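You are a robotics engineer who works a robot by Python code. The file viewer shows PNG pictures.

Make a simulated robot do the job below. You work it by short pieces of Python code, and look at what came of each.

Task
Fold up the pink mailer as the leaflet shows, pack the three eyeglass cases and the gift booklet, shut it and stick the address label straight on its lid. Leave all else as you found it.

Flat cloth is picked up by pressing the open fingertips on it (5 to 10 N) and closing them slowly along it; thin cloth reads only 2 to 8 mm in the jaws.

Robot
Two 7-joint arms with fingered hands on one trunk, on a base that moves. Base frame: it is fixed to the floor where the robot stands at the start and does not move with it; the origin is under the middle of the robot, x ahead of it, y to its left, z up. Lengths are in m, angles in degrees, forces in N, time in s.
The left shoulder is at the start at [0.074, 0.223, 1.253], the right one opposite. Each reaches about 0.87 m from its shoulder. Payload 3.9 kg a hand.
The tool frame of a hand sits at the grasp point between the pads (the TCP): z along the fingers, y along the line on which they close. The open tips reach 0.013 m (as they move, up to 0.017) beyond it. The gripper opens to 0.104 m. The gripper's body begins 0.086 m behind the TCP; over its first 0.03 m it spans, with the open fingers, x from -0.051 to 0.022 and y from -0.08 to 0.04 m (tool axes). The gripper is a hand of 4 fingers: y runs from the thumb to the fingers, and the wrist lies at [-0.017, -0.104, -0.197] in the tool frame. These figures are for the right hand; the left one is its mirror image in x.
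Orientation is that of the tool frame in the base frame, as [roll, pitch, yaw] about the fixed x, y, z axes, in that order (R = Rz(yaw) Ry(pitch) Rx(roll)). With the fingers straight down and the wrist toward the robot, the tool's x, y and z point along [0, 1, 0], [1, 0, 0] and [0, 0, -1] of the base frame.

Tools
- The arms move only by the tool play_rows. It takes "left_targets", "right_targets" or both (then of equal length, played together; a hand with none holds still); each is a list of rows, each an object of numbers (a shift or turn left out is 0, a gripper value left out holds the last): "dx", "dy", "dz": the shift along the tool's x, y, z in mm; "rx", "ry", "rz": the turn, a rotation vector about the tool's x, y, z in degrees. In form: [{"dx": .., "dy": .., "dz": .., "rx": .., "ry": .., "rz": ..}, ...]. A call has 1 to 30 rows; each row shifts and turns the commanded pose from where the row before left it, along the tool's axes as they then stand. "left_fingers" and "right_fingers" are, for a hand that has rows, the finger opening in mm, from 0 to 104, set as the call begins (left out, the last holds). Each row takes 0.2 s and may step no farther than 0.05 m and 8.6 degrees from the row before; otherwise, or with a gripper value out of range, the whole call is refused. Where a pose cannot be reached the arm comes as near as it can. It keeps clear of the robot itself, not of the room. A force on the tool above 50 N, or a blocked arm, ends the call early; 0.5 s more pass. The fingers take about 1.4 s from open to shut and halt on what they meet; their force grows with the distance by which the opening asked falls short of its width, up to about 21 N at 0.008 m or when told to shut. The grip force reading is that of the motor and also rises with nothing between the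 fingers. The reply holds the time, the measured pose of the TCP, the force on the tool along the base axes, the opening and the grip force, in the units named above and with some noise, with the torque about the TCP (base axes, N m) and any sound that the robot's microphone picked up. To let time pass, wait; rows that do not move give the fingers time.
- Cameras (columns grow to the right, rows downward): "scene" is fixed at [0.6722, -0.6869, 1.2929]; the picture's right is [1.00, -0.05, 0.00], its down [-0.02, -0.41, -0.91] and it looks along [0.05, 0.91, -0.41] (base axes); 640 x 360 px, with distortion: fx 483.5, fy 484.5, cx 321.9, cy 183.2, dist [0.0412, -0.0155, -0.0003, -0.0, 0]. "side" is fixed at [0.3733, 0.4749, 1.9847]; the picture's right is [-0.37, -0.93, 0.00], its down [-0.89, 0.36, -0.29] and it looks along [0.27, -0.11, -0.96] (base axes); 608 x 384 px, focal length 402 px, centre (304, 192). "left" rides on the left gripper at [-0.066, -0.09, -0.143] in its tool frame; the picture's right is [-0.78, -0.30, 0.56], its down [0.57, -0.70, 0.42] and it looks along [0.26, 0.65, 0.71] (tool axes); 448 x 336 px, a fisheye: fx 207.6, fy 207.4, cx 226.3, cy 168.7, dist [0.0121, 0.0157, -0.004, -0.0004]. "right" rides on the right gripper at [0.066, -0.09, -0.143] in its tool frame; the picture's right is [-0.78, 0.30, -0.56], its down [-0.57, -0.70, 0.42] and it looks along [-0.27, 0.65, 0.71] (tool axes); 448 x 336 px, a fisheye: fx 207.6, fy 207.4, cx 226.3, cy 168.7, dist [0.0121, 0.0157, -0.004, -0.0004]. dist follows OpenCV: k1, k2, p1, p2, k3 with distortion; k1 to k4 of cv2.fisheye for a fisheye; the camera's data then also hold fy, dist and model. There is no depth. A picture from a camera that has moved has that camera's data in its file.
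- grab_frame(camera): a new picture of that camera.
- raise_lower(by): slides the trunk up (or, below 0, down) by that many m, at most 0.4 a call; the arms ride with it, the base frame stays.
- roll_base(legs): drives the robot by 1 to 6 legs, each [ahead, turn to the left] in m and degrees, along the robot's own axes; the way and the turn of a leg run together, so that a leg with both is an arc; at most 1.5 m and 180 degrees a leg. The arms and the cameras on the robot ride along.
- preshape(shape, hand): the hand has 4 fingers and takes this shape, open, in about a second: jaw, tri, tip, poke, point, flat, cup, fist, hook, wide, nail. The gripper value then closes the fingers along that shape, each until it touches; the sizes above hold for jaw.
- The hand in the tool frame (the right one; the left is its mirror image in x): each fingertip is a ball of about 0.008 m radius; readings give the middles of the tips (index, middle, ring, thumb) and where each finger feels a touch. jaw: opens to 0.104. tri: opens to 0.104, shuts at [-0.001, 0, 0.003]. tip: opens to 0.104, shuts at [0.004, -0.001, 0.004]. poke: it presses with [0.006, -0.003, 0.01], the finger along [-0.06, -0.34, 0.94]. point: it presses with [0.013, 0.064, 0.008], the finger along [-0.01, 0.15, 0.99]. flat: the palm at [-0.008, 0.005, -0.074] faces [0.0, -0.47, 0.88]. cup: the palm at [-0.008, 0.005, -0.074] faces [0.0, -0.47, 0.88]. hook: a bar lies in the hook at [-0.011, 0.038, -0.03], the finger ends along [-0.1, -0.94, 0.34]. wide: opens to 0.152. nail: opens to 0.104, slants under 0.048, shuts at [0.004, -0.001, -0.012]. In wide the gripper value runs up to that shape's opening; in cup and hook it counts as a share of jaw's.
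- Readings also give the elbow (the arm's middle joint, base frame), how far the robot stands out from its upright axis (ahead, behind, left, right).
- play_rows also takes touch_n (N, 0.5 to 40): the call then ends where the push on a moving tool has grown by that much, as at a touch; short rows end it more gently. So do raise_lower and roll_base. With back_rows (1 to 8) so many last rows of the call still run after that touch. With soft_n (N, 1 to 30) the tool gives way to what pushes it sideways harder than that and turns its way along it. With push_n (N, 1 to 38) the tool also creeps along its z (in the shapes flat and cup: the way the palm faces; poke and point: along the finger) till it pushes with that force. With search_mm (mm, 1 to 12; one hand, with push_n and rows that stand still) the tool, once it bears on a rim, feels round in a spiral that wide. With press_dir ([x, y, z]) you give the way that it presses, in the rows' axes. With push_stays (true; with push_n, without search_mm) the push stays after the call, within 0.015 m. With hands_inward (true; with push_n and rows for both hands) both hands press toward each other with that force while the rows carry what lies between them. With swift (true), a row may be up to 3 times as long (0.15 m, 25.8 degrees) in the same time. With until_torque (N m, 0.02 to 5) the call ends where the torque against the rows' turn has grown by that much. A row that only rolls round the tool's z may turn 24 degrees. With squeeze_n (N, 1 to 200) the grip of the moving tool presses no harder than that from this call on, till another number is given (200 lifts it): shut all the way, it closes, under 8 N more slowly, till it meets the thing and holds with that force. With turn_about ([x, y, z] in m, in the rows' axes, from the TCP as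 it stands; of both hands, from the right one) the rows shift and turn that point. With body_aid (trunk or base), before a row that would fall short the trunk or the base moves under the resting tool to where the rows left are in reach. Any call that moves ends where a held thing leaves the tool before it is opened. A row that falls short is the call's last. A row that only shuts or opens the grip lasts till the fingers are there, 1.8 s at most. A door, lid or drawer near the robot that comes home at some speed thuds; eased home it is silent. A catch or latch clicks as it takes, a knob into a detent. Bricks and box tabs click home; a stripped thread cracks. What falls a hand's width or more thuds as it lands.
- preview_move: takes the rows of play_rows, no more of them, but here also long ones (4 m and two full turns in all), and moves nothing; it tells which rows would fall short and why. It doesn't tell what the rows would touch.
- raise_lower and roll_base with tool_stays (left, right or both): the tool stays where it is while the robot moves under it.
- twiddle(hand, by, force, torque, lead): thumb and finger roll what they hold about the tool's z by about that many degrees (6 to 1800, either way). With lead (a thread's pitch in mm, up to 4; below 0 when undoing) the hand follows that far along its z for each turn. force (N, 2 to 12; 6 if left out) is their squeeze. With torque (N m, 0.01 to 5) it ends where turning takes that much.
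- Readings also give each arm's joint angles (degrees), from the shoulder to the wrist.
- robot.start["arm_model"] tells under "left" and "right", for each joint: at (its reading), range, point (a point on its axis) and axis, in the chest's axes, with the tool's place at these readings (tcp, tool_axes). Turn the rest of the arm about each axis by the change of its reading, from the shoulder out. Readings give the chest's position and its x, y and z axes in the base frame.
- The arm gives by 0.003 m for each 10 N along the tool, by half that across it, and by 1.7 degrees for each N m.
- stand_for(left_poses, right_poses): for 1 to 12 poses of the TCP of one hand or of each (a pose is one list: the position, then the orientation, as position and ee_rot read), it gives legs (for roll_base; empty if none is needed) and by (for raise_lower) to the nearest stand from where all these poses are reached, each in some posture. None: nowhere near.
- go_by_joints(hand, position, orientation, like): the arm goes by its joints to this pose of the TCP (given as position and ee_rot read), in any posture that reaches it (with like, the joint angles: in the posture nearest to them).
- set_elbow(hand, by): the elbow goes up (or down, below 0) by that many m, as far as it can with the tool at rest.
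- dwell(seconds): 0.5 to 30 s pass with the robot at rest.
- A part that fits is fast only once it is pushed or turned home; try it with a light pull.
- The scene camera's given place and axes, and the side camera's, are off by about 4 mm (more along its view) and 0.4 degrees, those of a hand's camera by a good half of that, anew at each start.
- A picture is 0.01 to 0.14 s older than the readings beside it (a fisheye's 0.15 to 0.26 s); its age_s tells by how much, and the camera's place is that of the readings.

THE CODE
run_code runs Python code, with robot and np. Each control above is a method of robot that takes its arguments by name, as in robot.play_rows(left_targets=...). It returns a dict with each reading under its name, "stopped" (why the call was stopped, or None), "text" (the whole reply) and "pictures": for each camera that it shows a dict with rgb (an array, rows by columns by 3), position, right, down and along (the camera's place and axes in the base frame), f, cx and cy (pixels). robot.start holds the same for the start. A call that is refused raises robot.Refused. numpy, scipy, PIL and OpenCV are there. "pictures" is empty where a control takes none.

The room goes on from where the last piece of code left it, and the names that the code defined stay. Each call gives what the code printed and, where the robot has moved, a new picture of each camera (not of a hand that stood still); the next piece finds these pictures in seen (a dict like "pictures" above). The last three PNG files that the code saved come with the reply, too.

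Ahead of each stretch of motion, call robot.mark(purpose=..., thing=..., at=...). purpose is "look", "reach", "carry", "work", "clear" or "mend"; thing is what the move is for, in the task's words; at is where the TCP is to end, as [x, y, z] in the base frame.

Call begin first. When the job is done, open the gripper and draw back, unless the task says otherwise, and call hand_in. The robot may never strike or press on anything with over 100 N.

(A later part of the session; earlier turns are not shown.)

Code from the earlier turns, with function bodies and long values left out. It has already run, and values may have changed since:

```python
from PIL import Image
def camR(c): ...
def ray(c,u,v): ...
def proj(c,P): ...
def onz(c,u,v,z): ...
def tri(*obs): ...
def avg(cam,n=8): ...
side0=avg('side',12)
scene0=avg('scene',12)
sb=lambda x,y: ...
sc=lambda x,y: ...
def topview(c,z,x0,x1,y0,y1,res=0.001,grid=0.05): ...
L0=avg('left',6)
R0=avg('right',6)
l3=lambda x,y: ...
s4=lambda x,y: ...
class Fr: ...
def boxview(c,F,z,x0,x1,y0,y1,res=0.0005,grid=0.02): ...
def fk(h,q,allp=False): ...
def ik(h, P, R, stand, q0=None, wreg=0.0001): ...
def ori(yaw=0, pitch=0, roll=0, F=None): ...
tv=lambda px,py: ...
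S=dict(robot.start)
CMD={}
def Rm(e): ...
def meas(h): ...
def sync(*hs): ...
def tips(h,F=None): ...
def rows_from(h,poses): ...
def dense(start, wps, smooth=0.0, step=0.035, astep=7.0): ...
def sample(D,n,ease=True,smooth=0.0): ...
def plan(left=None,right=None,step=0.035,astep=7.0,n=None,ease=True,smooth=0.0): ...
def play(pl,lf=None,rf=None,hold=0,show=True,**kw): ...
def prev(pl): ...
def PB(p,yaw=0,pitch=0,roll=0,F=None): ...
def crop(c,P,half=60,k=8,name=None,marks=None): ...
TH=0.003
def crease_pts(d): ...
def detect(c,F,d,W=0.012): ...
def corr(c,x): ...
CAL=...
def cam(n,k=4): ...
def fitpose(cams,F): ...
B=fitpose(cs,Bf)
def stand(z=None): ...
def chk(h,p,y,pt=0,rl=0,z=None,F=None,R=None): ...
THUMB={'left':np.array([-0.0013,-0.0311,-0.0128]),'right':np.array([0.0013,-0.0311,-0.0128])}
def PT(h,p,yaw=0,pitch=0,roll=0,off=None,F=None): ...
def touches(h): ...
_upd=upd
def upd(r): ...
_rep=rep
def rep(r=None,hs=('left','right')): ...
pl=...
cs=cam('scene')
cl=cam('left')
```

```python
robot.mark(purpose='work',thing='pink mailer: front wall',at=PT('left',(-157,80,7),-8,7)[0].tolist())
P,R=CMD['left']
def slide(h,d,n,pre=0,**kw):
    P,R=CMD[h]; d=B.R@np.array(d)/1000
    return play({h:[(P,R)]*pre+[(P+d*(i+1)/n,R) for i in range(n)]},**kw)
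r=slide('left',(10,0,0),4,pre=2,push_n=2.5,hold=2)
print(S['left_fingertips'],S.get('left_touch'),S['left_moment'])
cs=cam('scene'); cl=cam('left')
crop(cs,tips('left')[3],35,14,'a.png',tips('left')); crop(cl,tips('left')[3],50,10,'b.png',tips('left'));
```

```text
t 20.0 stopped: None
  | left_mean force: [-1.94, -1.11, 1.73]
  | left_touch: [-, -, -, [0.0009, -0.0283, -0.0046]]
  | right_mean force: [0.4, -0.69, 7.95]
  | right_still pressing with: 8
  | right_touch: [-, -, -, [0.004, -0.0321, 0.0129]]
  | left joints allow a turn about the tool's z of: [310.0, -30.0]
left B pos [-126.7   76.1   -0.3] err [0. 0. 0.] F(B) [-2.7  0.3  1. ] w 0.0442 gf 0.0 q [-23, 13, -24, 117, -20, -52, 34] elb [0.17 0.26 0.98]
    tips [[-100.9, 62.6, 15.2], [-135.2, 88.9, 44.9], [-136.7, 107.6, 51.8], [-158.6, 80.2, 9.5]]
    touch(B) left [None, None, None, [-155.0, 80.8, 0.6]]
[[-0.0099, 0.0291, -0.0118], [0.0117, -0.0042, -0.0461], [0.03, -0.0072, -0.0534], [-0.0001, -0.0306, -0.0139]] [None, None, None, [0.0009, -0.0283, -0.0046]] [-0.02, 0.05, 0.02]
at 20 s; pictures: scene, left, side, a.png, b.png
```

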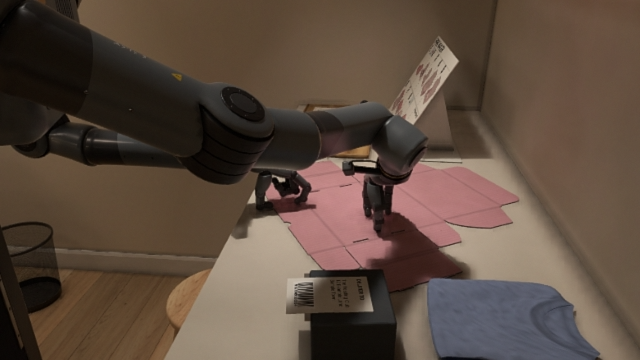

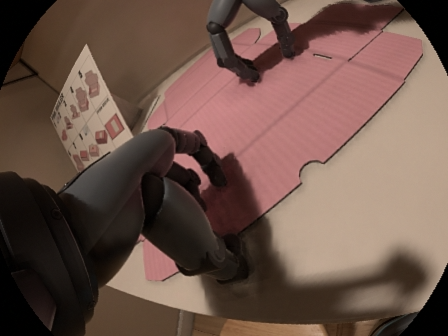

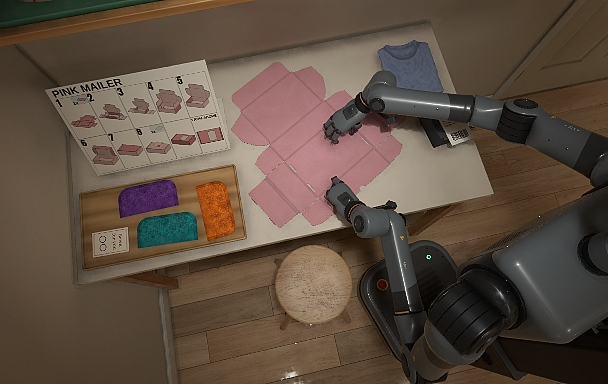

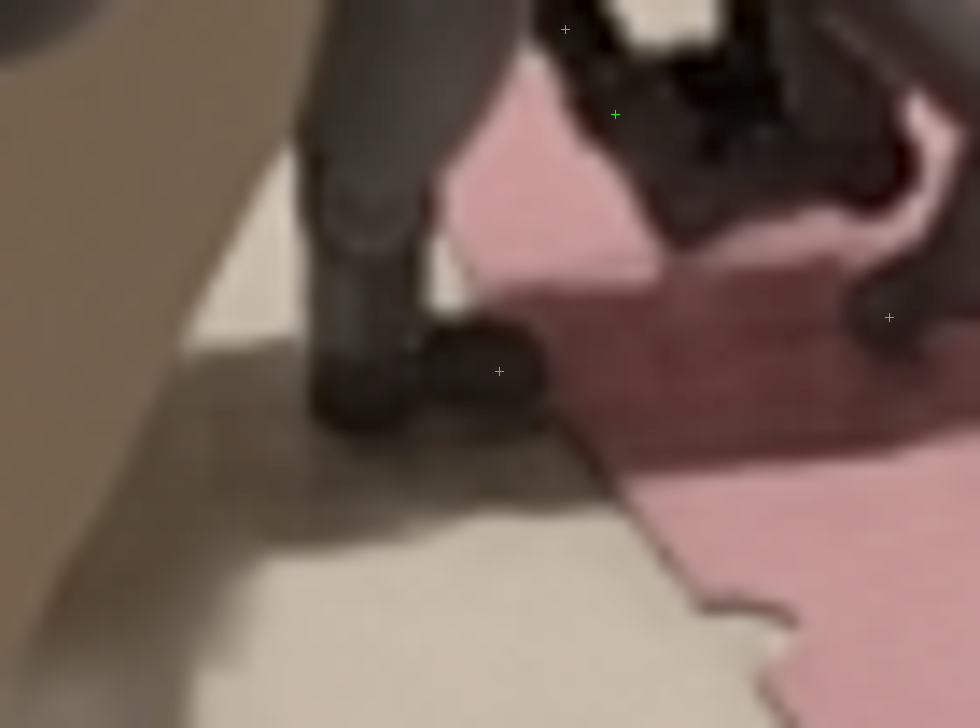

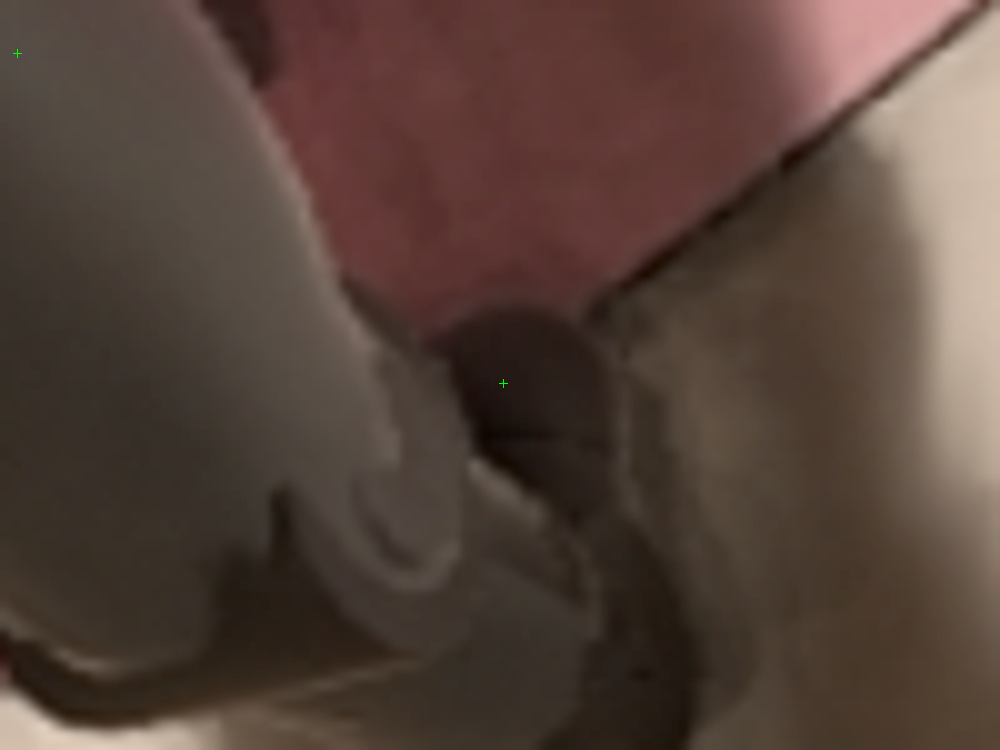

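```python
r=slide('left',(6,0,0),3,push_n=2.5,hold=2)
print(S['left_fingertips'],S.get('left_touch'),S['left_moment'])
cs=cam('scene'); cl=cam('left')
crop(cs,tips('left')[3],35,14,'a.png',tips('left')); crop(cl,tips('left')[3],50,10,'b.png',tips('left'));
fitpose([cs,cl],B);
```

```text
t 21.3 stopped: None
  | left_mean force: [-3.89, -0.88, 3.08]
  | left_touch: [-, -, -, [0.0012, -0.0282, -0.0048]]
  | right_mean force: [2.6, -0.19, 8.8]
  | right_still pressing with: 8
  | right_touch: [[0.014, 0.0288, 0.0134], -, -, [0.0028, -0.0321, 0.0123]]
  | left joints allow a turn about the tool's z of: [310.0, -30.0]
left B pos [-120.7   75.8   -0.2] err [0. 0. 0.] F(B) [-4.2  0.7  3.7] w 0.0434 gf 0.1 q [-22, 13, -24, 116, -19, -52, 34] elb [0.18 0.26 0.98]
    tips [[-94.9, 62.3, 15.2], [-129.1, 88.7, 45.0], [-130.5, 107.3, 51.9], [-152.5, 80.0, 9.6]]
    touch(B) left [None, None, None, [-148.8, 80.8, 0.9]]
[[-0.0099, 0.0291, -0.0118], [0.0117, -0.0042, -0.0461], [0.03, -0.0072, -0.0534], [-0.0001, -0.0306, -0.0139]] [None, None, None, [0.0012, -0.0282, -0.0048]] [-0.03, 0.08, 0.02]
fit [ 0.7933  0.2269 19.0961] 54 0.8473850008410694
at 21 s; pictures: scene, left, side, a.png, b.png
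```

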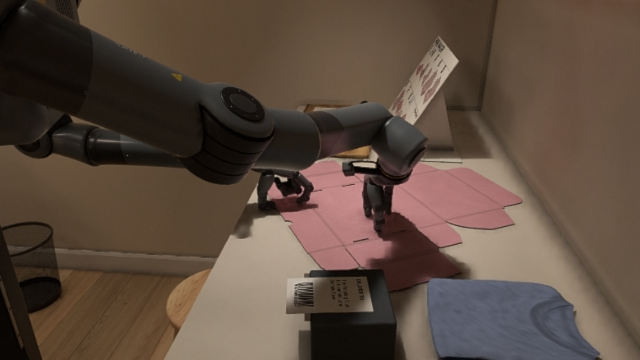

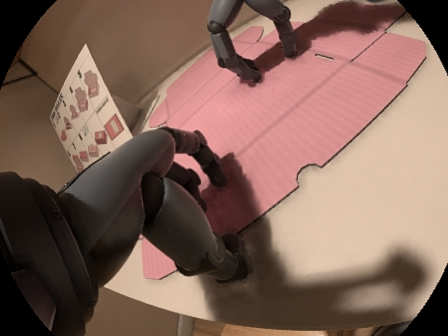

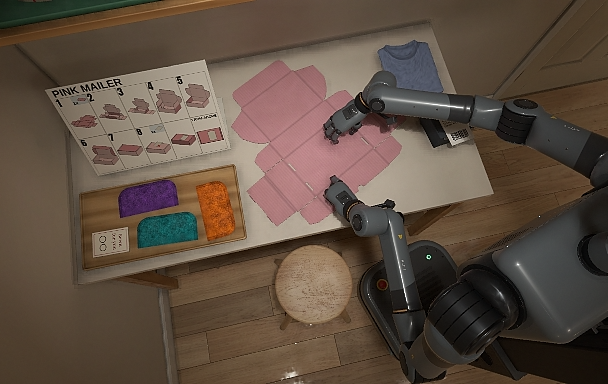

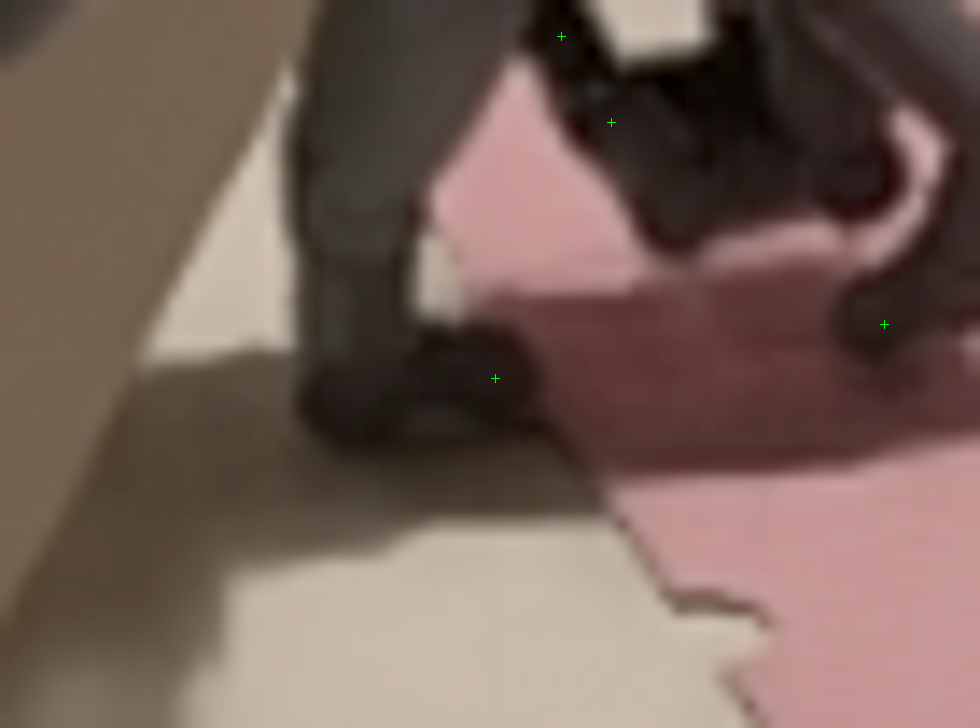

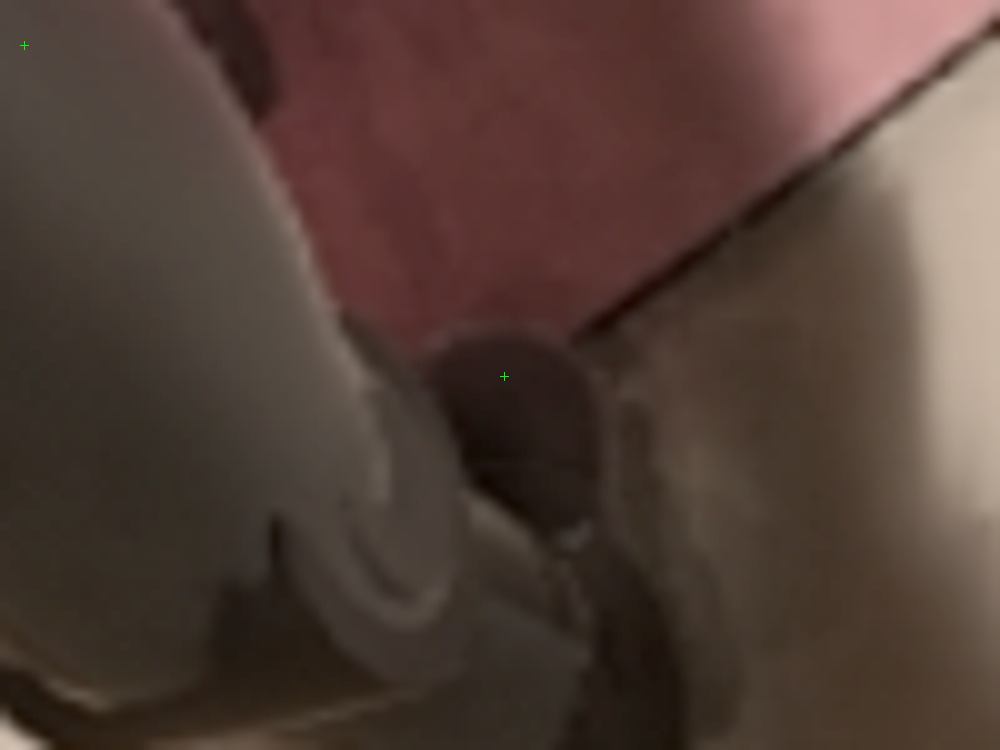

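```python
B=fitpose([cam('side'),cs],B)
P,R=CMD['left']
path=[(0.6,1.5),(1.2,3.5),(2,6),(3,9),(4.2,12),(5.5,15)]
r=play({'left':[(P+B.R@np.array([x,0,z])/1000,R) for x,z in path]},hold=2)
print(S['left_fingertips'],S.get('left_touch'),S['left_moment'])
cs=cam('scene'); cl=cam('left')
crop(cs,tips('left')[3],35,14,'a.png',tips('left')); crop(cl,tips('left')[3],50,10,'b.png',tips('left'));
```

```text
fit [ 0.7948  0.227  19.0825] 69 0.12014823869144209
t 23.8 stopped: None
  | left_mean force: [-0.25, 0.23, 0.08]
  | right_mean force: [2.07, 0.78, 7.79]
  | right_still pressing with: 8
  | right_touch: [[0.0135, 0.029, 0.0125], -, -, [0.004, -0.0328, 0.0133]]
  | left joints allow a turn about the tool's z of: [300.0, -30.0]
left B pos [-119.9   71.8   14.1] err [ 1.9 -0.1 -0.7] F(B) [ 0.1  0.6 -0.5] w 0.0439 gf 0.1 q [-20, 14, -23, 118, -18, -55, 33] elb [0.18 0.26 0.98]
    tips [[-93.8, 59.1, 29.6], [-128.8, 84.5, 59.3], [-130.8, 103.1, 66.2], [-151.9, 75.1, 23.9]]
[[-0.0099, 0.0291, -0.0118], [0.0117, -0.0042, -0.0461], [0.03, -0.0072, -0.0534], [-0.0001, -0.0306, -0.0139]] None [0.03, -0.01, -0.02]
at 24 s; pictures: scene, left, side, a.png, b.png
```

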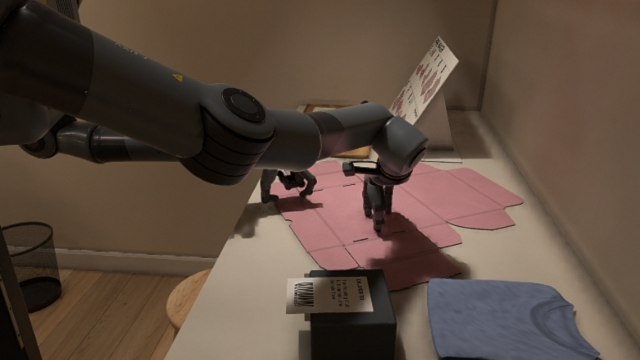

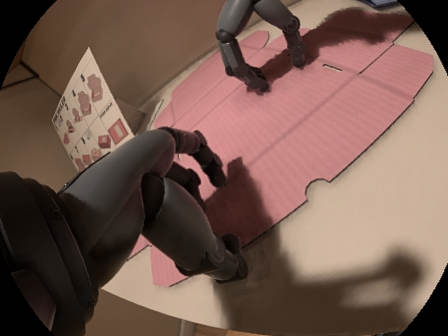

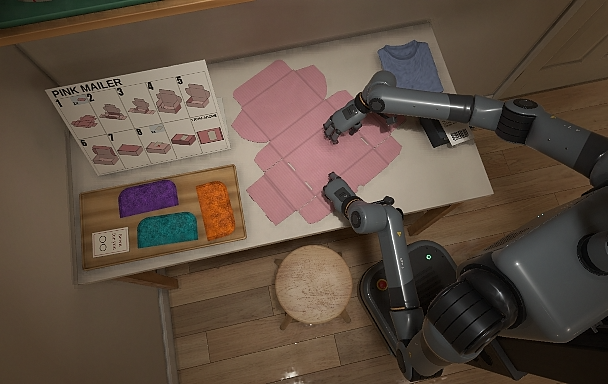

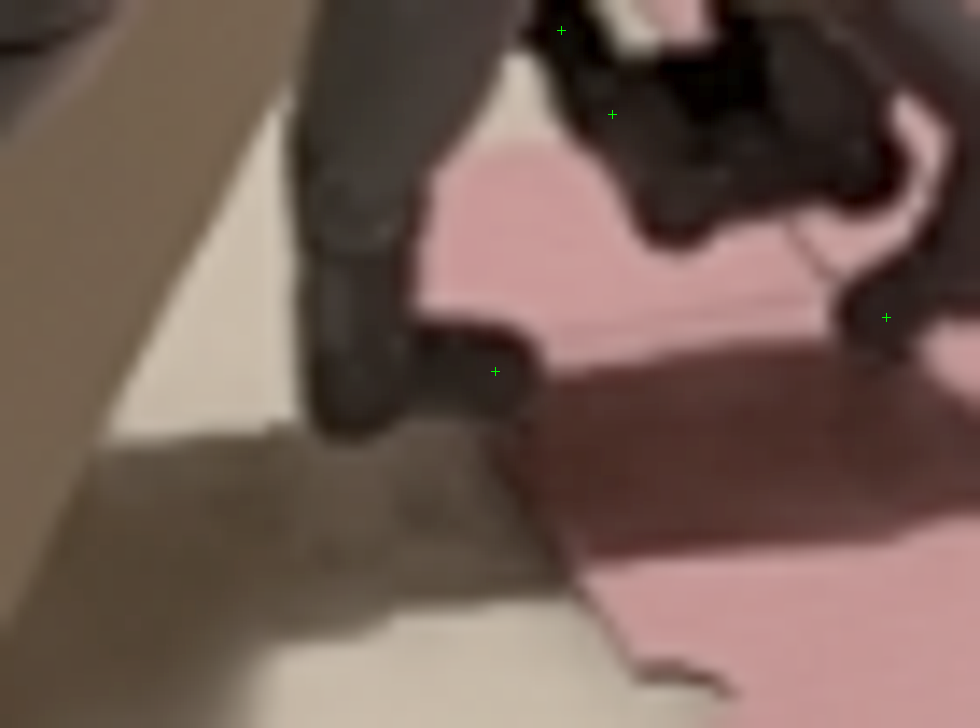

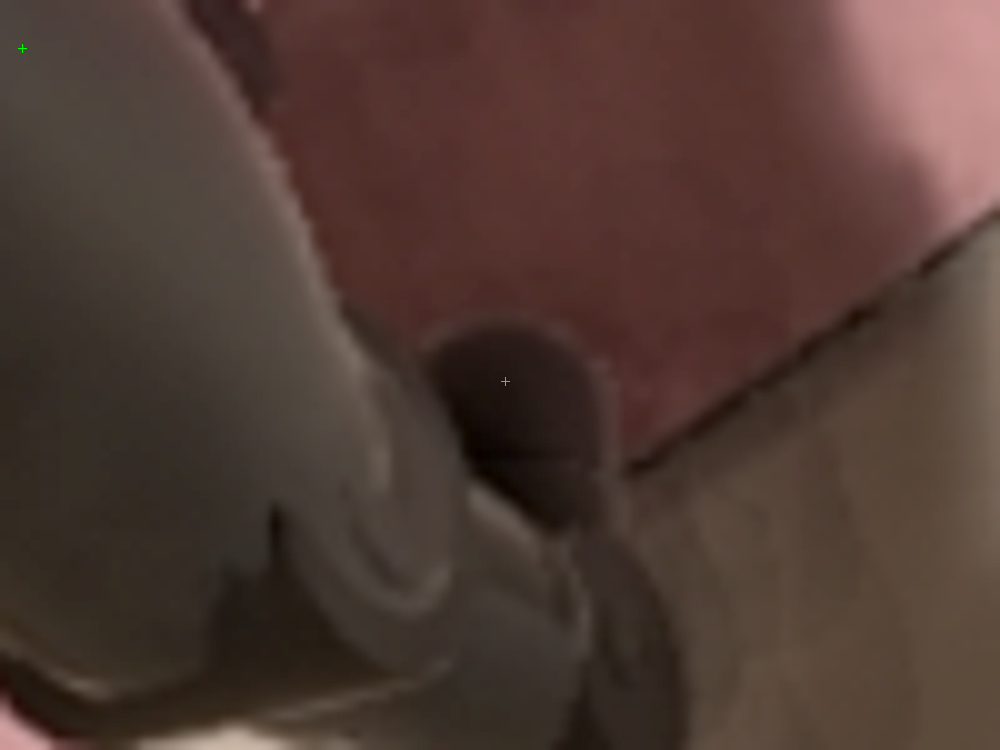

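```python
cd=cam('side',8); cs=cam('scene',8); cl=cam('left',8); cr=cam('right',8)
B2=fitpose([cd,cs],B)
Bold=Fr(0.7908,0.2255,20.8581,0.8005)
print(B.b(Bold.w([-0.1525,0.080,0.0096]))*1000)
B=B2
Image.fromarray(boxview(cl,B,TH,-0.18,0.0,-0.22,0.22,res=0.0004,grid=0.01)).save('a.png')
Image.fromarray(boxview(cs,B,TH,-0.18,0.0,-0.22,0.22,res=0.0004,grid=0.01)).save('b.png')
crop(cl,tips('right')[0]*.5+tips('right')[3]*.5,40,14,'c.png',tips('right'));
```

```text
fit [ 0.7958  0.2276 18.4991] 69 0.13395731453402782
[-159.1717   75.1153    9.6   ]
at 24 s; pictures: a.png, b.png, c.png
```

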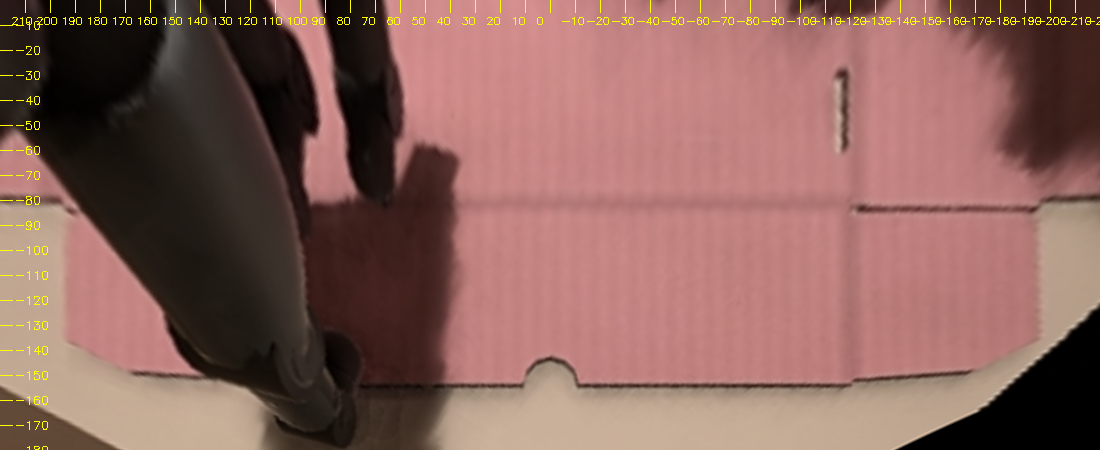

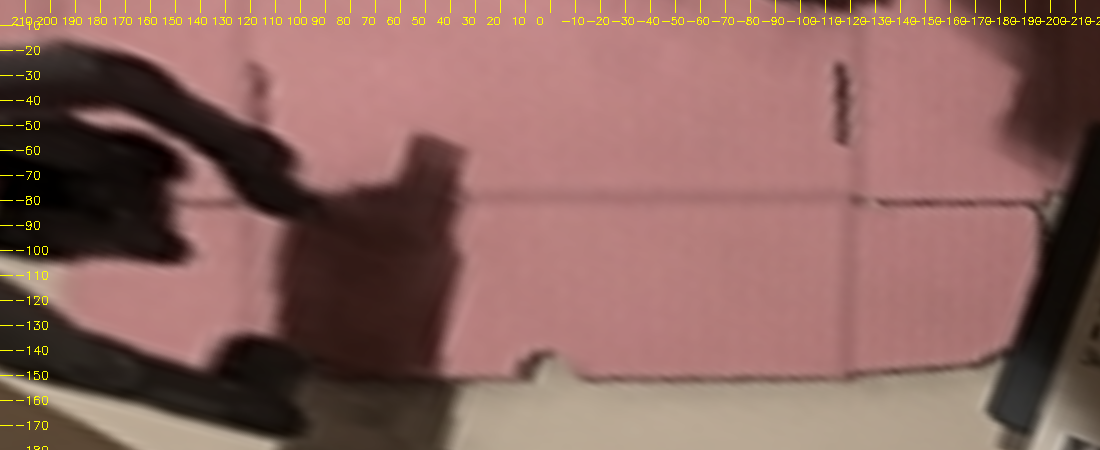

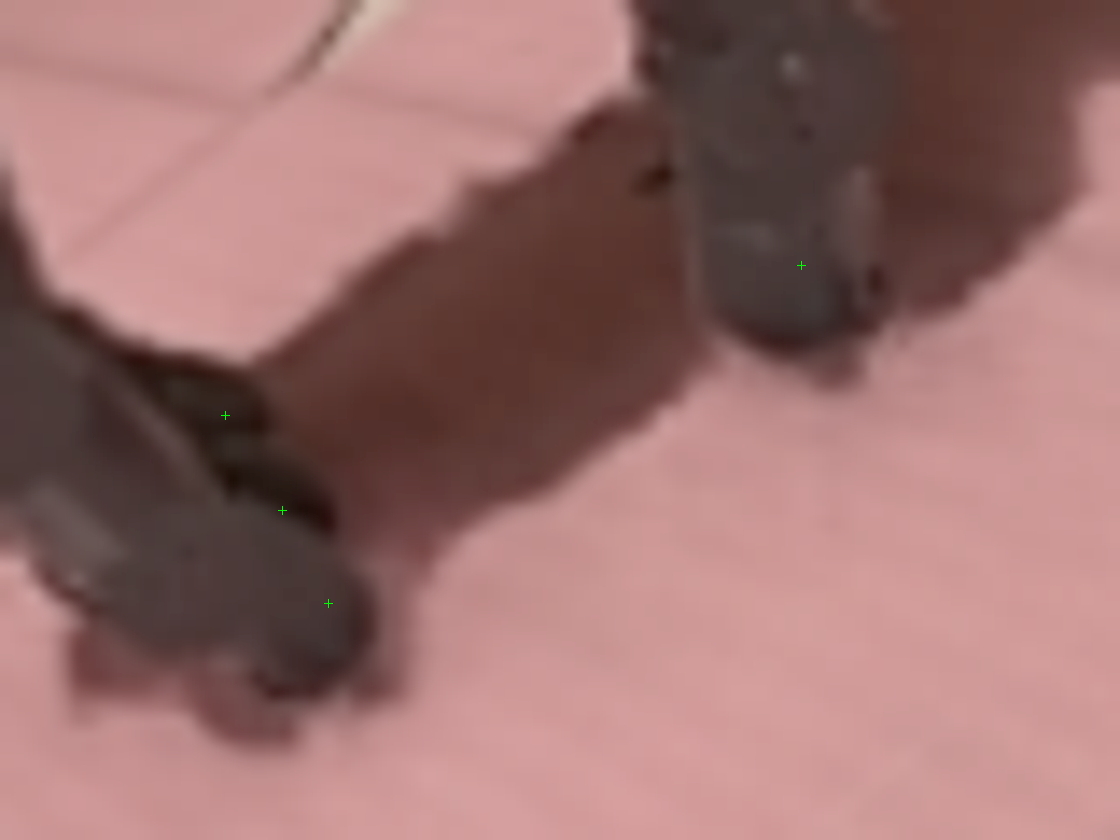

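```python
sideC=corr(side0,CAL['side']); sceneC=corr(scene0,CAL['scene']); L0C=corr(L0,CAL['left']); R0C=corr(R0,CAL['right'])
ZT=0.8005
E1=onz(sideC,*s4(1015,52),ZT); E2=onz(sideC,*s4(2,281),ZT)
D1=onz(L0C,*l3(1090,268),ZT); D2=onz(L0C,*l3(1013,220),ZT)
print(E1,E2,D1,D2,onz(R0C,*l3(498,427),ZT))
for d in [(-85,10),(-95,12)]:
    F=Fr(*B.w((d[0]/1000,d[1]/1000,0))[:2],B.yaw,ZT)
    e1,e2=F.b(E1),F.b(E2); xe=lambda y:e1[0]+(e2[0]-e1[0])*(y-e1[1])/(e2[1]-e1[1])
    print(d,F.o,'edge X at Y=0,.1,.123,.27',[round(xe(y)*1000) for y in (0,.1,.123,.27)],'disp',F.b(D1)*1000,F.b(D2)*1000)
Image.fromarray(boxview(cd,B,0.0,-0.32,0.42,-0.42,0.42,res=0.0007)).save('a.png')
```

```text
[ 0.4881 -0.1955  0.8005] [0.6098 0.5863 0.8005] [ 0.6935 -0.0976  0.8005] [ 0.7973 -0.0945  0.8005] [ 0.6981 -0.091   0.8005]
(-85, 10) [0.712  0.2102 0.8005] edge X at Y=0,.1,.123,.27 [-179, -127, -115, -39] disp [-115.1691 -286.0393    0.    ] [ -15.7453 -315.9811    0.    ]
(-95, 12) [0.7019 0.2089 0.8005] edge X at Y=0,.1,.123,.27 [-168, -116, -104, -28] disp [-105.1691 -288.0393    0.    ] [  -5.7453 -317.9811    0.    ]
at 24 s; pictures: a.png
```

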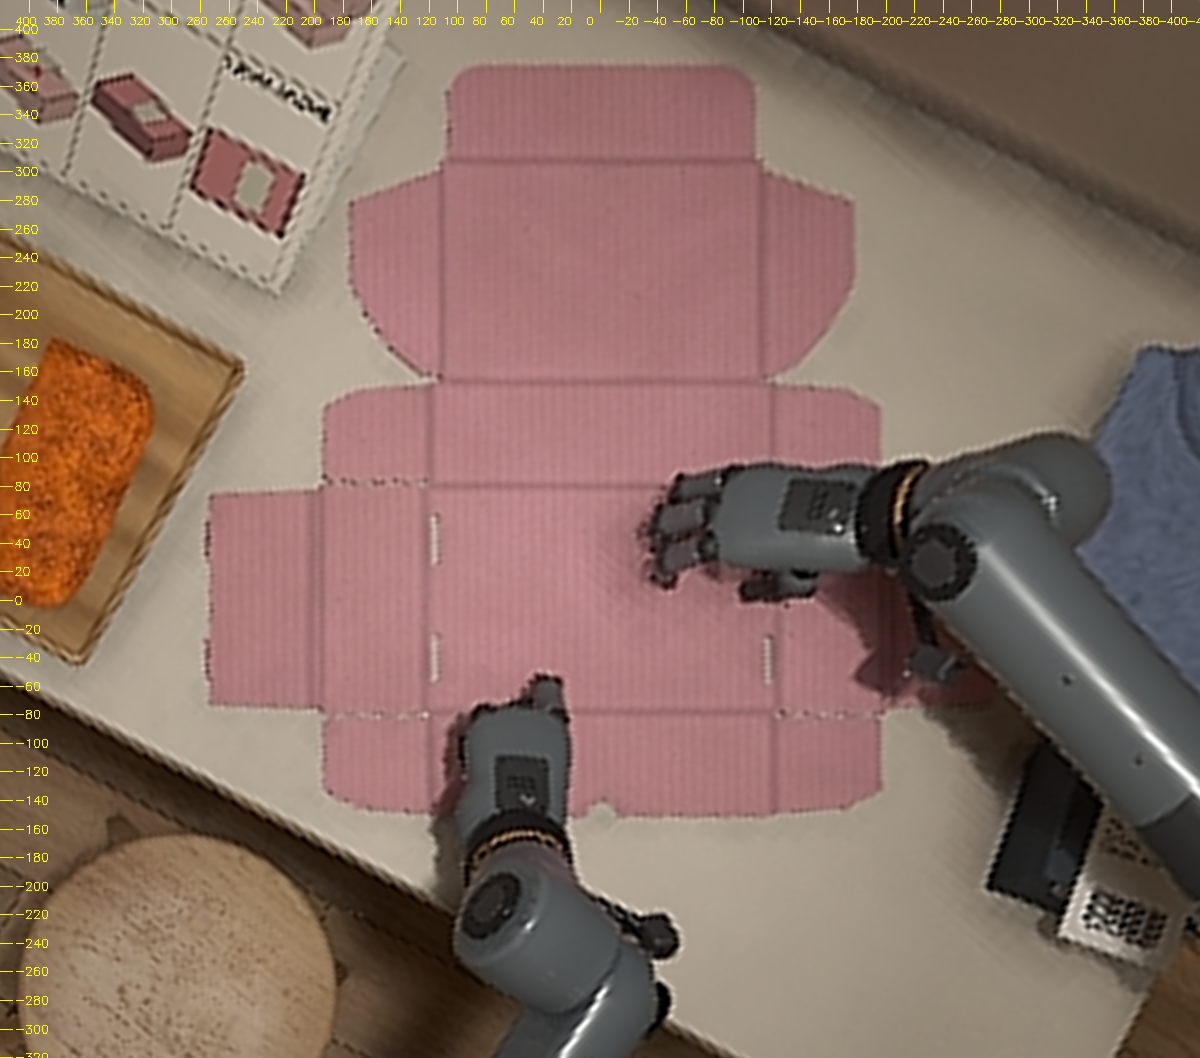

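```python
Bn=Fr(*B.w((-0.085,0.010,0))[:2],B.yaw,ZT)
robot.mark(purpose='reach',thing='pink mailer: floor panel',at=B.w((0.008,-0.045,0.014)).tolist())
pl=plan(left=[PT('left',(-175,100,30),-8,28,F=Bn)],right=[PB((12,-70,28),72),PB((8,-45,24),72)],n=7,smooth=0.3)
prev(pl)
r=play(pl,rf=104)
r=play({'right':[CMD['right']]*4},push_n=7)
print(S['right_fingertips'],S.get('right_touch'))
```

```text
7 rows; every row is in reach
left fingertips at the last pose, as now bent (base frame): [[0.569, 0.251, 0.857], [0.521, 0.263, 0.871], [0.511, 0.281, 0.877], [0.515, 0.251, 0.829]]
right fingertips at the last pose, as now bent (base frame): [[0.808, 0.215, 0.818], [0.828, 0.216, 0.818], [0.849, 0.216, 0.821], [0.817, 0.158, 0.819]]
t 25.6 stopped: None
  | left joints allow a turn about the tool's z of: [340.0, 0.0]
  | right joints allow a turn about the tool's z of: [110.0, -10.0]
left B pos [-223.3  105.7   31.6] err [ 3.4 -1.  -1.7] F(B) [ 0.5 -0.1  0. ] w 0.0439 gf 0.0 q [-55, 4, -19, 122, -52, -7, 48] elb [0.05 0.17 1.07]
    tips [[-204.6, 93.2, 55.7], [-246.7, 121.0, 70.3], [-250.1, 140.0, 75.3], [-256.5, 110.2, 29.6]]
right B pos [  8.9 -45.2  22.1] err [ 0.9 -0.2 -1.9] F(B) [ 0.1  0.3 -0.9] w 0.0964 gf 0.1 q [59, 8, -60, 51, 80, -52, -43] elb [ 0.59 -0.16  1.12]
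    tips [[15.5, 12.4, 18.4], [38.2, 8.2, 18.0], [60.7, 0.2, 20.8], [-9.6, -102.2, 21.2]]
t 26.7 stopped: None
  | left_mean force: [0.22, -0.1, -0.16]
  | right_mean force: [0.04, -0.39, 1.37]
  | right_touch: [-, [-0.011, 0.0619, 0.0117], -, -]
  | right joints allow a turn about the tool's z of: [110.0, -10.0]
right B pos [  8.9 -45.8  14.8] err [0. 0. 0.] F(B) [-2.1 -0.9  5.6] w 0.0958 gf 0.1 q [59, 7, -59, 49, 81, -51, -46] elb [ 0.59 -0.15  1.11]
    tips [[15.3, 11.8, 11.6], [38.0, 7.7, 11.2], [60.6, -0.2, 14.1], [-9.4, -102.9, 13.4]]
    touch(B) right [None, [38.6, 9.7, 3.8], None, None]
[[0.0118, 0.0567, 0.0038], [-0.0111, 0.0599, 0.0042], [-0.035, 0.0594, 0.0014], [-0.0004, -0.0599, 0.0008]] [None, [-0.011, 0.0619, 0.0117], None, None]
at 27 s; pictures: scene, right, left, side
```

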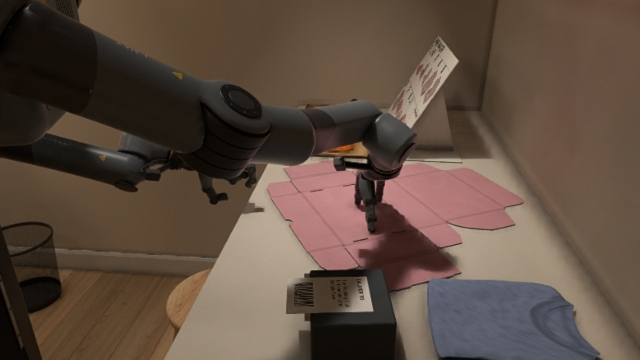

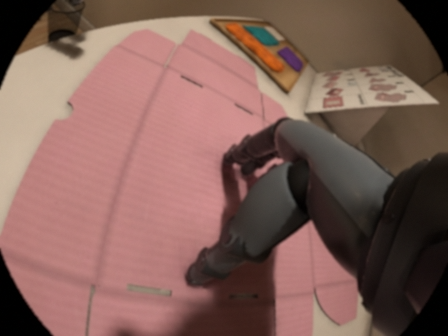

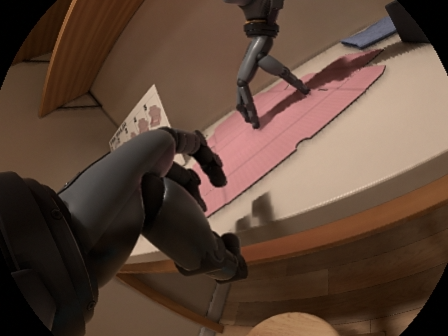

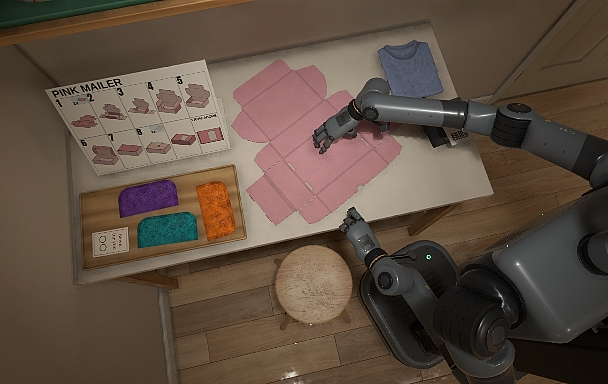

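```python
P,R=CMD['right']; R=ori(72,0,0,B)
tgt=P+B.R@np.array([-0.085,0.010,0])
robot.mark(purpose='carry',thing='pink mailer',at=tgt.tolist())
pl=plan(right=[(tgt,R)],step=0.012)
r=play(pl,push_n=7,push_stays=True,hold=1)
cd=cam('side'); cs=cam('scene')
Image.fromarray(boxview(cd,B,0.0,-0.32,0.42,-0.42,0.42,res=0.0007)).save('a.png')
```

```text
t 29.7 stopped: None
  | right_still pressing with: 7
  | right_touch: [-, [-0.0101, 0.0633, 0.0122], -, -]
  | right joints allow a turn about the tool's z of: [100.0, -50.0]
right B pos [-74.2 -33.   15.1] err [0. 0. 0.] F(B) [2.7 0.4 7.9] w 0.0963 gf 0.1 q [47, 20, -64, 81, 65, -49, -24] elb [ 0.57 -0.23  1.07]
    tips [[-67.4, 25.1, 12.9], [-45.1, 21.5, 11.5], [-22.4, 12.5, 14.8], [-92.5, -90.0, 13.4]]
    touch(B) right [None, [-44.7, 24.1, 3.9], None, None]
at 31 s; pictures: scene, right, side, a.png
```

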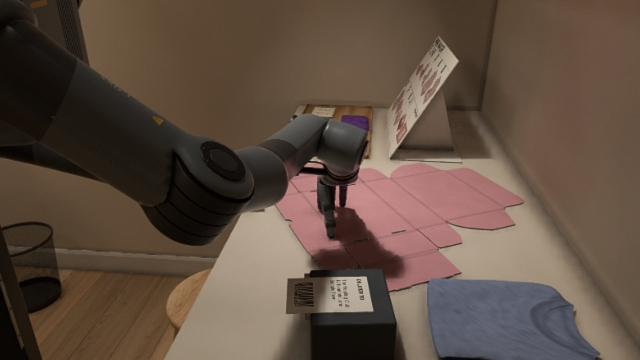

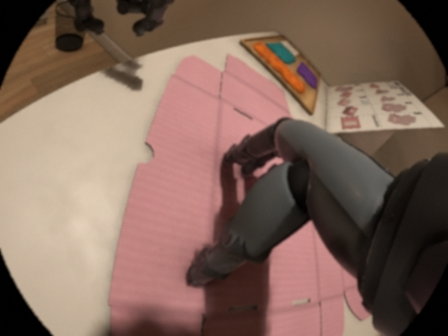

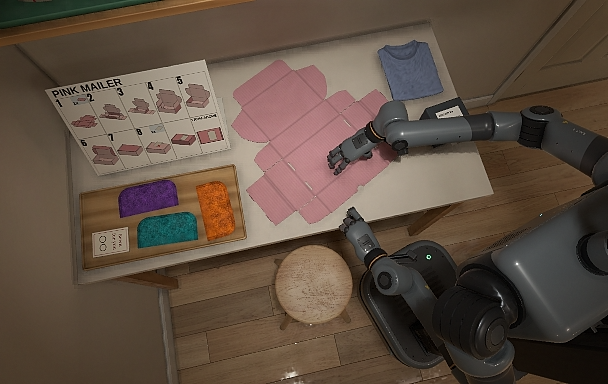

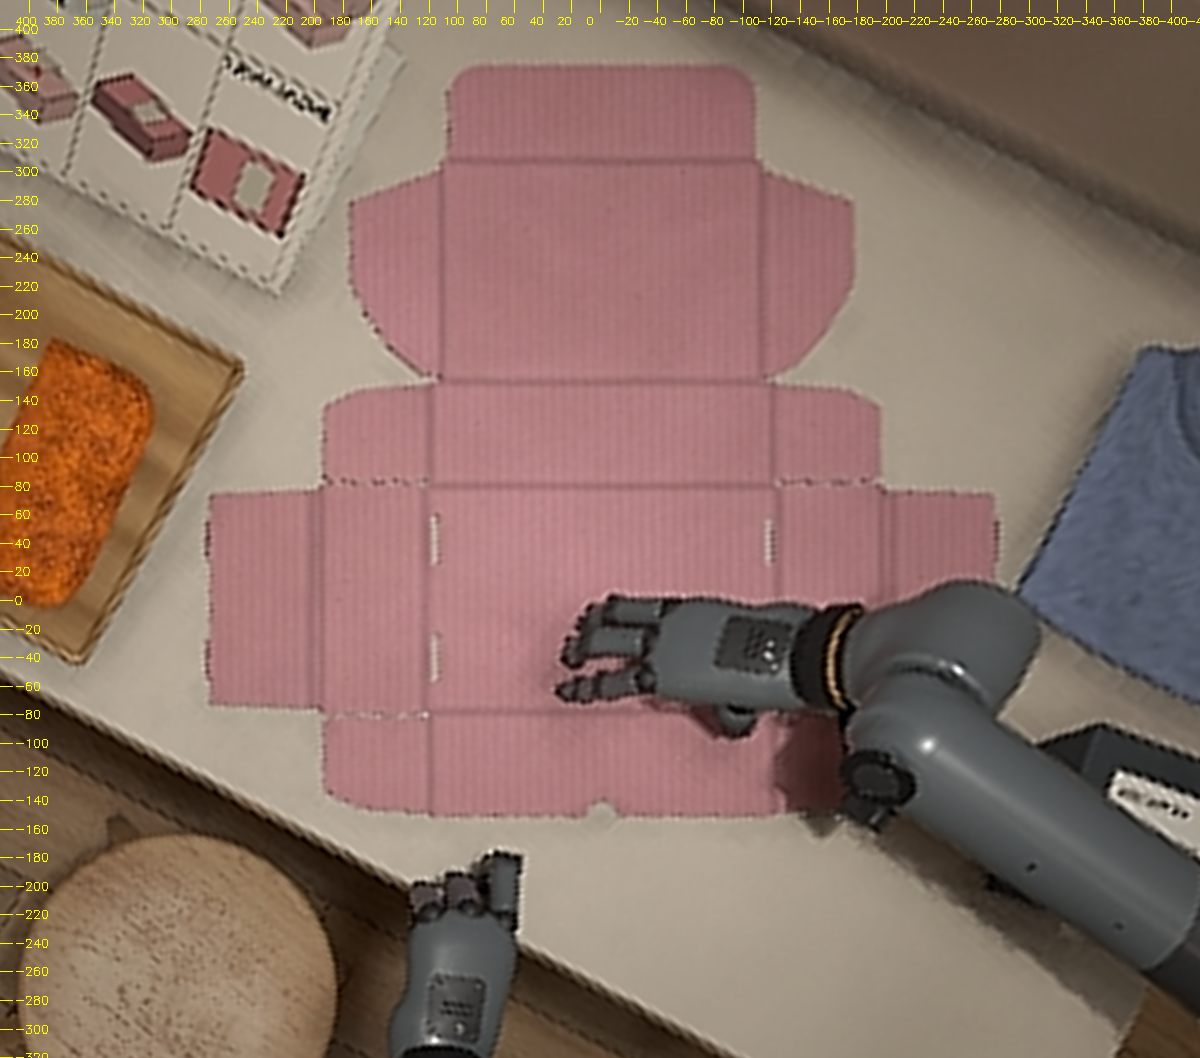

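```python
B=fitpose([cd,cs],B)
def chkP(h,PR,z=None):
    q,e,ea,pts=ik(h,PR[0],PR[1],stand(z),np.array(S[h+'_joint angles'])); print(h,(B.b(PR[0])*1000).round(),q.round(),round(e*1000,1),round(ea,1),'elb',pts[3].round(2))
INDEX={'left':np.array([-0.0099,0.0291,-0.0118]),'right':np.array([0.0099,0.0291,-0.0118])}
for z in (1.254,1.2,1.16):
    print(z)
    chkP('left',PT('left',(92,228,9),-25,-10,off=INDEX['left']),z)
    chkP('right',PT('right',(92,-222,9),15,-10,off=(0.008,0.027,0.004)),z)
    chkP('right',PT('right',(92,-225,9),15,22,off=(0,-0.009,0.003)),z)
    chkP('right',PT('right',(92,-225,9),40,10,off=(0,-0.009,0.003)),z)
```

```text
fit [ 0.7957  0.2277 18.4804] 77 0.12899444565650509
1.254
left [ 68. 250.   2.] [ 22.  31.  -2.  69.  39. -66. -18.] 0.0 0.0 elb [0.39 0.38 1.04]
right [  69. -236.   18.] [ 57.  18. -60.  49.  53. -50.  16.] 0.0 0.0 elb [ 0.6  -0.2   1.12]
right [  99. -223.   15.] [ 32.   6. -27.  58.  17. -24.   5.] 0.0 0.0 elb [ 0.51 -0.2   1.02]
right [  98. -220.   14.] [ 55.  16. -48.  40.  82. -36. -40.] 0.0 0.0 elb [ 0.59 -0.2   1.11]
1.2
left [ 68. 250.   2.] [ 21.  33.   0.  77.  39. -74. -15.] 0.0 0.0 elb [0.39 0.39 0.99]
right [  69. -236.   18.] [ 57.  23. -57.  60.  52. -58.  19.] 0.0 0.0 elb [ 0.6  -0.23  1.07]
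right [  99. -223.   15.] [ 32.  11. -30.  69.  16. -32.  11.] 0.0 0.0 elb [ 0.52 -0.22  0.97]
right [  98. -220.   14.] [ 54.  23. -50.  56.  75. -39. -26.] 0.0 0.0 elb [ 0.6  -0.24  1.06]
1.16
left [ 68. 250.   2.] [ 22.  34.   2.  82.  40. -79. -13.] 0.0 0.0 elb [0.39 0.39 0.95]
right [  69. -236.   18.] [ 59.  26. -55.  65.  53. -62.  21.] 0.0 0.0 elb [ 0.61 -0.24  1.05]
right [  99. -223.   15.] [ 34.  15. -31.  75.  17. -37.  14.] 0.0 0.0 elb [ 0.53 -0.23  0.94]
right [  98. -220.   14.] [ 55.  27. -50.  63.  73. -43. -20.] 0.0 0.0 elb [ 0.6  -0.25  1.03]
at 31 s; pictures: none, as the robot has not moved
```

```python
tl=PT('left',(93,228,19),-25,-10,off=INDEX['left']); tr=PT('right',(93,-220,19),15,-10,off=(0.008,0.027,0.004))
robot.mark(purpose='reach',thing='pink mailer: back edges of the side panels',at=tl[0].tolist())
pl=plan(left=[PB((-120,160,55),-14,12),PB((40,240,35),-24,-8),tl],right=[PB((-65,-45,45),68),PB((45,-210,50),22,-8),tr],smooth=0.6)
prev(pl)
r=play(pl,rf=40)
```

```text
11 rows; every row is in reach
left fingertips at the last pose, as now bent (base frame): [[0.812, 0.474, 0.818], [0.788, 0.498, 0.857], [0.789, 0.517, 0.866], [0.755, 0.491, 0.829]]
right fingertips at the last pose, as now bent (base frame): [[0.975, 0.066, 0.811], [0.99, 0.049, 0.809], [1.003, 0.029, 0.813], [0.886, -0.007, 0.835]]
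t 34.5 stopped: None
  | left joints allow a turn about the tool's z of: [40.0, -120.0]
  | right joints allow a turn about the tool's z of: [60.0, -20.0]
left B pos [ 68.8 249.7  12.4] err [-0.6 -0.3 -0. ] F(B) [ 0.3 -0.6  0.7] w 0.0439 gf 0.1 q [29, 58, -41, 75, 67, -48, 1] elb [0.38 0.46 1.13]
    tips [[92.5, 227.7, 18.9], [77.3, 258.6, 58.5], [83.4, 275.9, 66.2], [43.6, 261.2, 31.5]]
right B pos [  68.6 -235.    24.3] err [-1.4 -0.6 -3.3] F(B) [ 0.  -0.2  0.7] w 0.0407 gf 0.1 q [56, 17, -56, 50, 49, -54, 15] elb [ 0.6  -0.2   1.11]
    tips [[92.4, -218.7, 14.8], [97.6, -238.3, 15.1], [103.9, -258.5, 18.3], [40.1, -242.6, 26.7]]
at 34 s; pictures: scene, right, left, side
```

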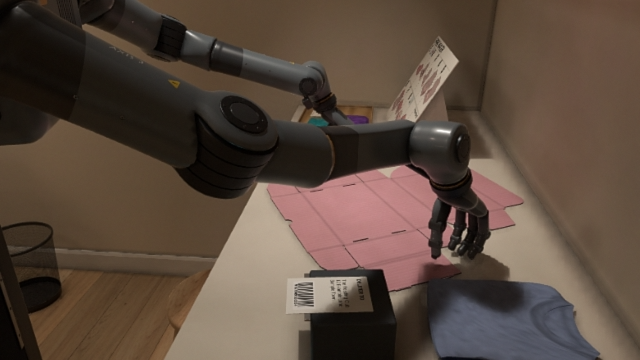

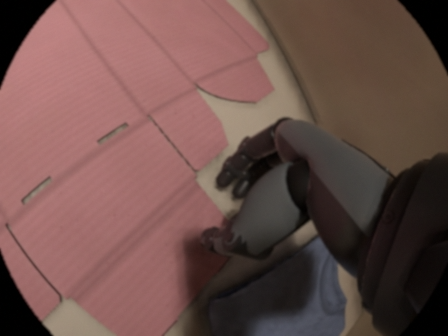

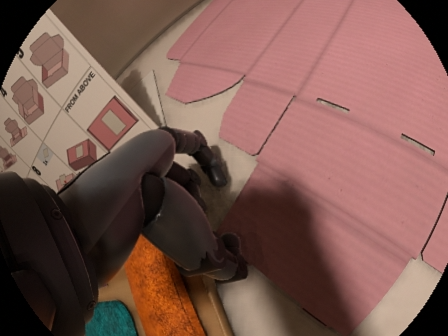

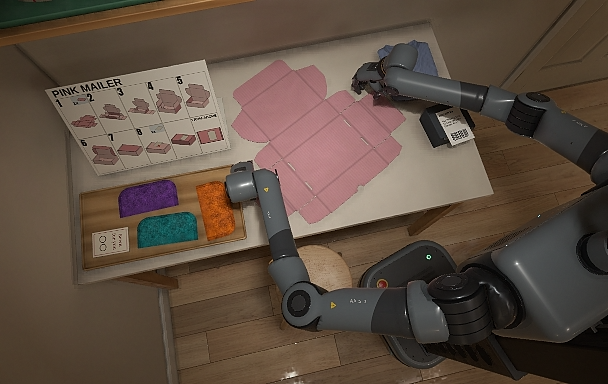

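```python
leafL=cam('left',10)
robot.mark(purpose='carry',thing='pink mailer',at=(CMD['left'][0]+B.R@np.array([-0.103,0.005,-0.01])).tolist())
pl={}
for h in ('left','right'):
    P,R=CMD[h]; d=B.R@np.array([-0.103,0.005,0]); u=np.cumsum([0.4,.6,1,1,1,1,1,1,1,1,.6,.4]); u/=u[-1]
    pl[h]=[(P,R)]*5+[(P+d*s,R) for s in u]
r=play(pl,push_n=1.5)
cd=cam('side'); cs=cam('scene')
Image.fromarray(boxview(cd,B,0.0,-0.32,0.42,-0.42,0.42,res=0.0007)).save('a.png')
Image.fromarray(leafL['rgb']).crop((0,20,170,210)).resize((1020,1140),Image.LANCZOS).save('b.png')
```

```text
t 38.3 stopped: None
  | left_touch: [[-0.0094, 0.0298, -0.0036], -, -, -]
  | left joints allow a turn about the tool's z of: [110.0, -170.0]
  | right joints allow a turn about the tool's z of: [110.0, -80.0]
left B pos [-36.4 255.5   2.2] err [0. 0. 0.] F(B) [-0.3  0.5  0.4] w 0.0442 gf 0.1 q [8, 71, -36, 101, 57, -42, 16] elb [0.29 0.49 1.15]
    tips [[-12.7, 233.6, 8.8], [-28.1, 264.5, 48.4], [-22.0, 281.8, 56.1], [-61.7, 267.0, 21.2]]
right B pos [ -36.9 -233.3   20.3] err [0. 0. 0.] F(B) [ 0.4 -1.4 -0.2] w 0.0403 gf 0.0 q [38, 32, -55, 87, 36, -62, 30] elb [ 0.54 -0.3   1.07]
    tips [[-14.8, -217.8, 10.9], [-7.8, -236.6, 11.1], [-1.5, -256.8, 14.4], [-65.3, -240.9, 22.7]]
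    touch(B) left [[-13.1, 234.4, 0.6], None, None, None]
at 38 s; pictures: scene, right, left, side, a.png, b.png
```

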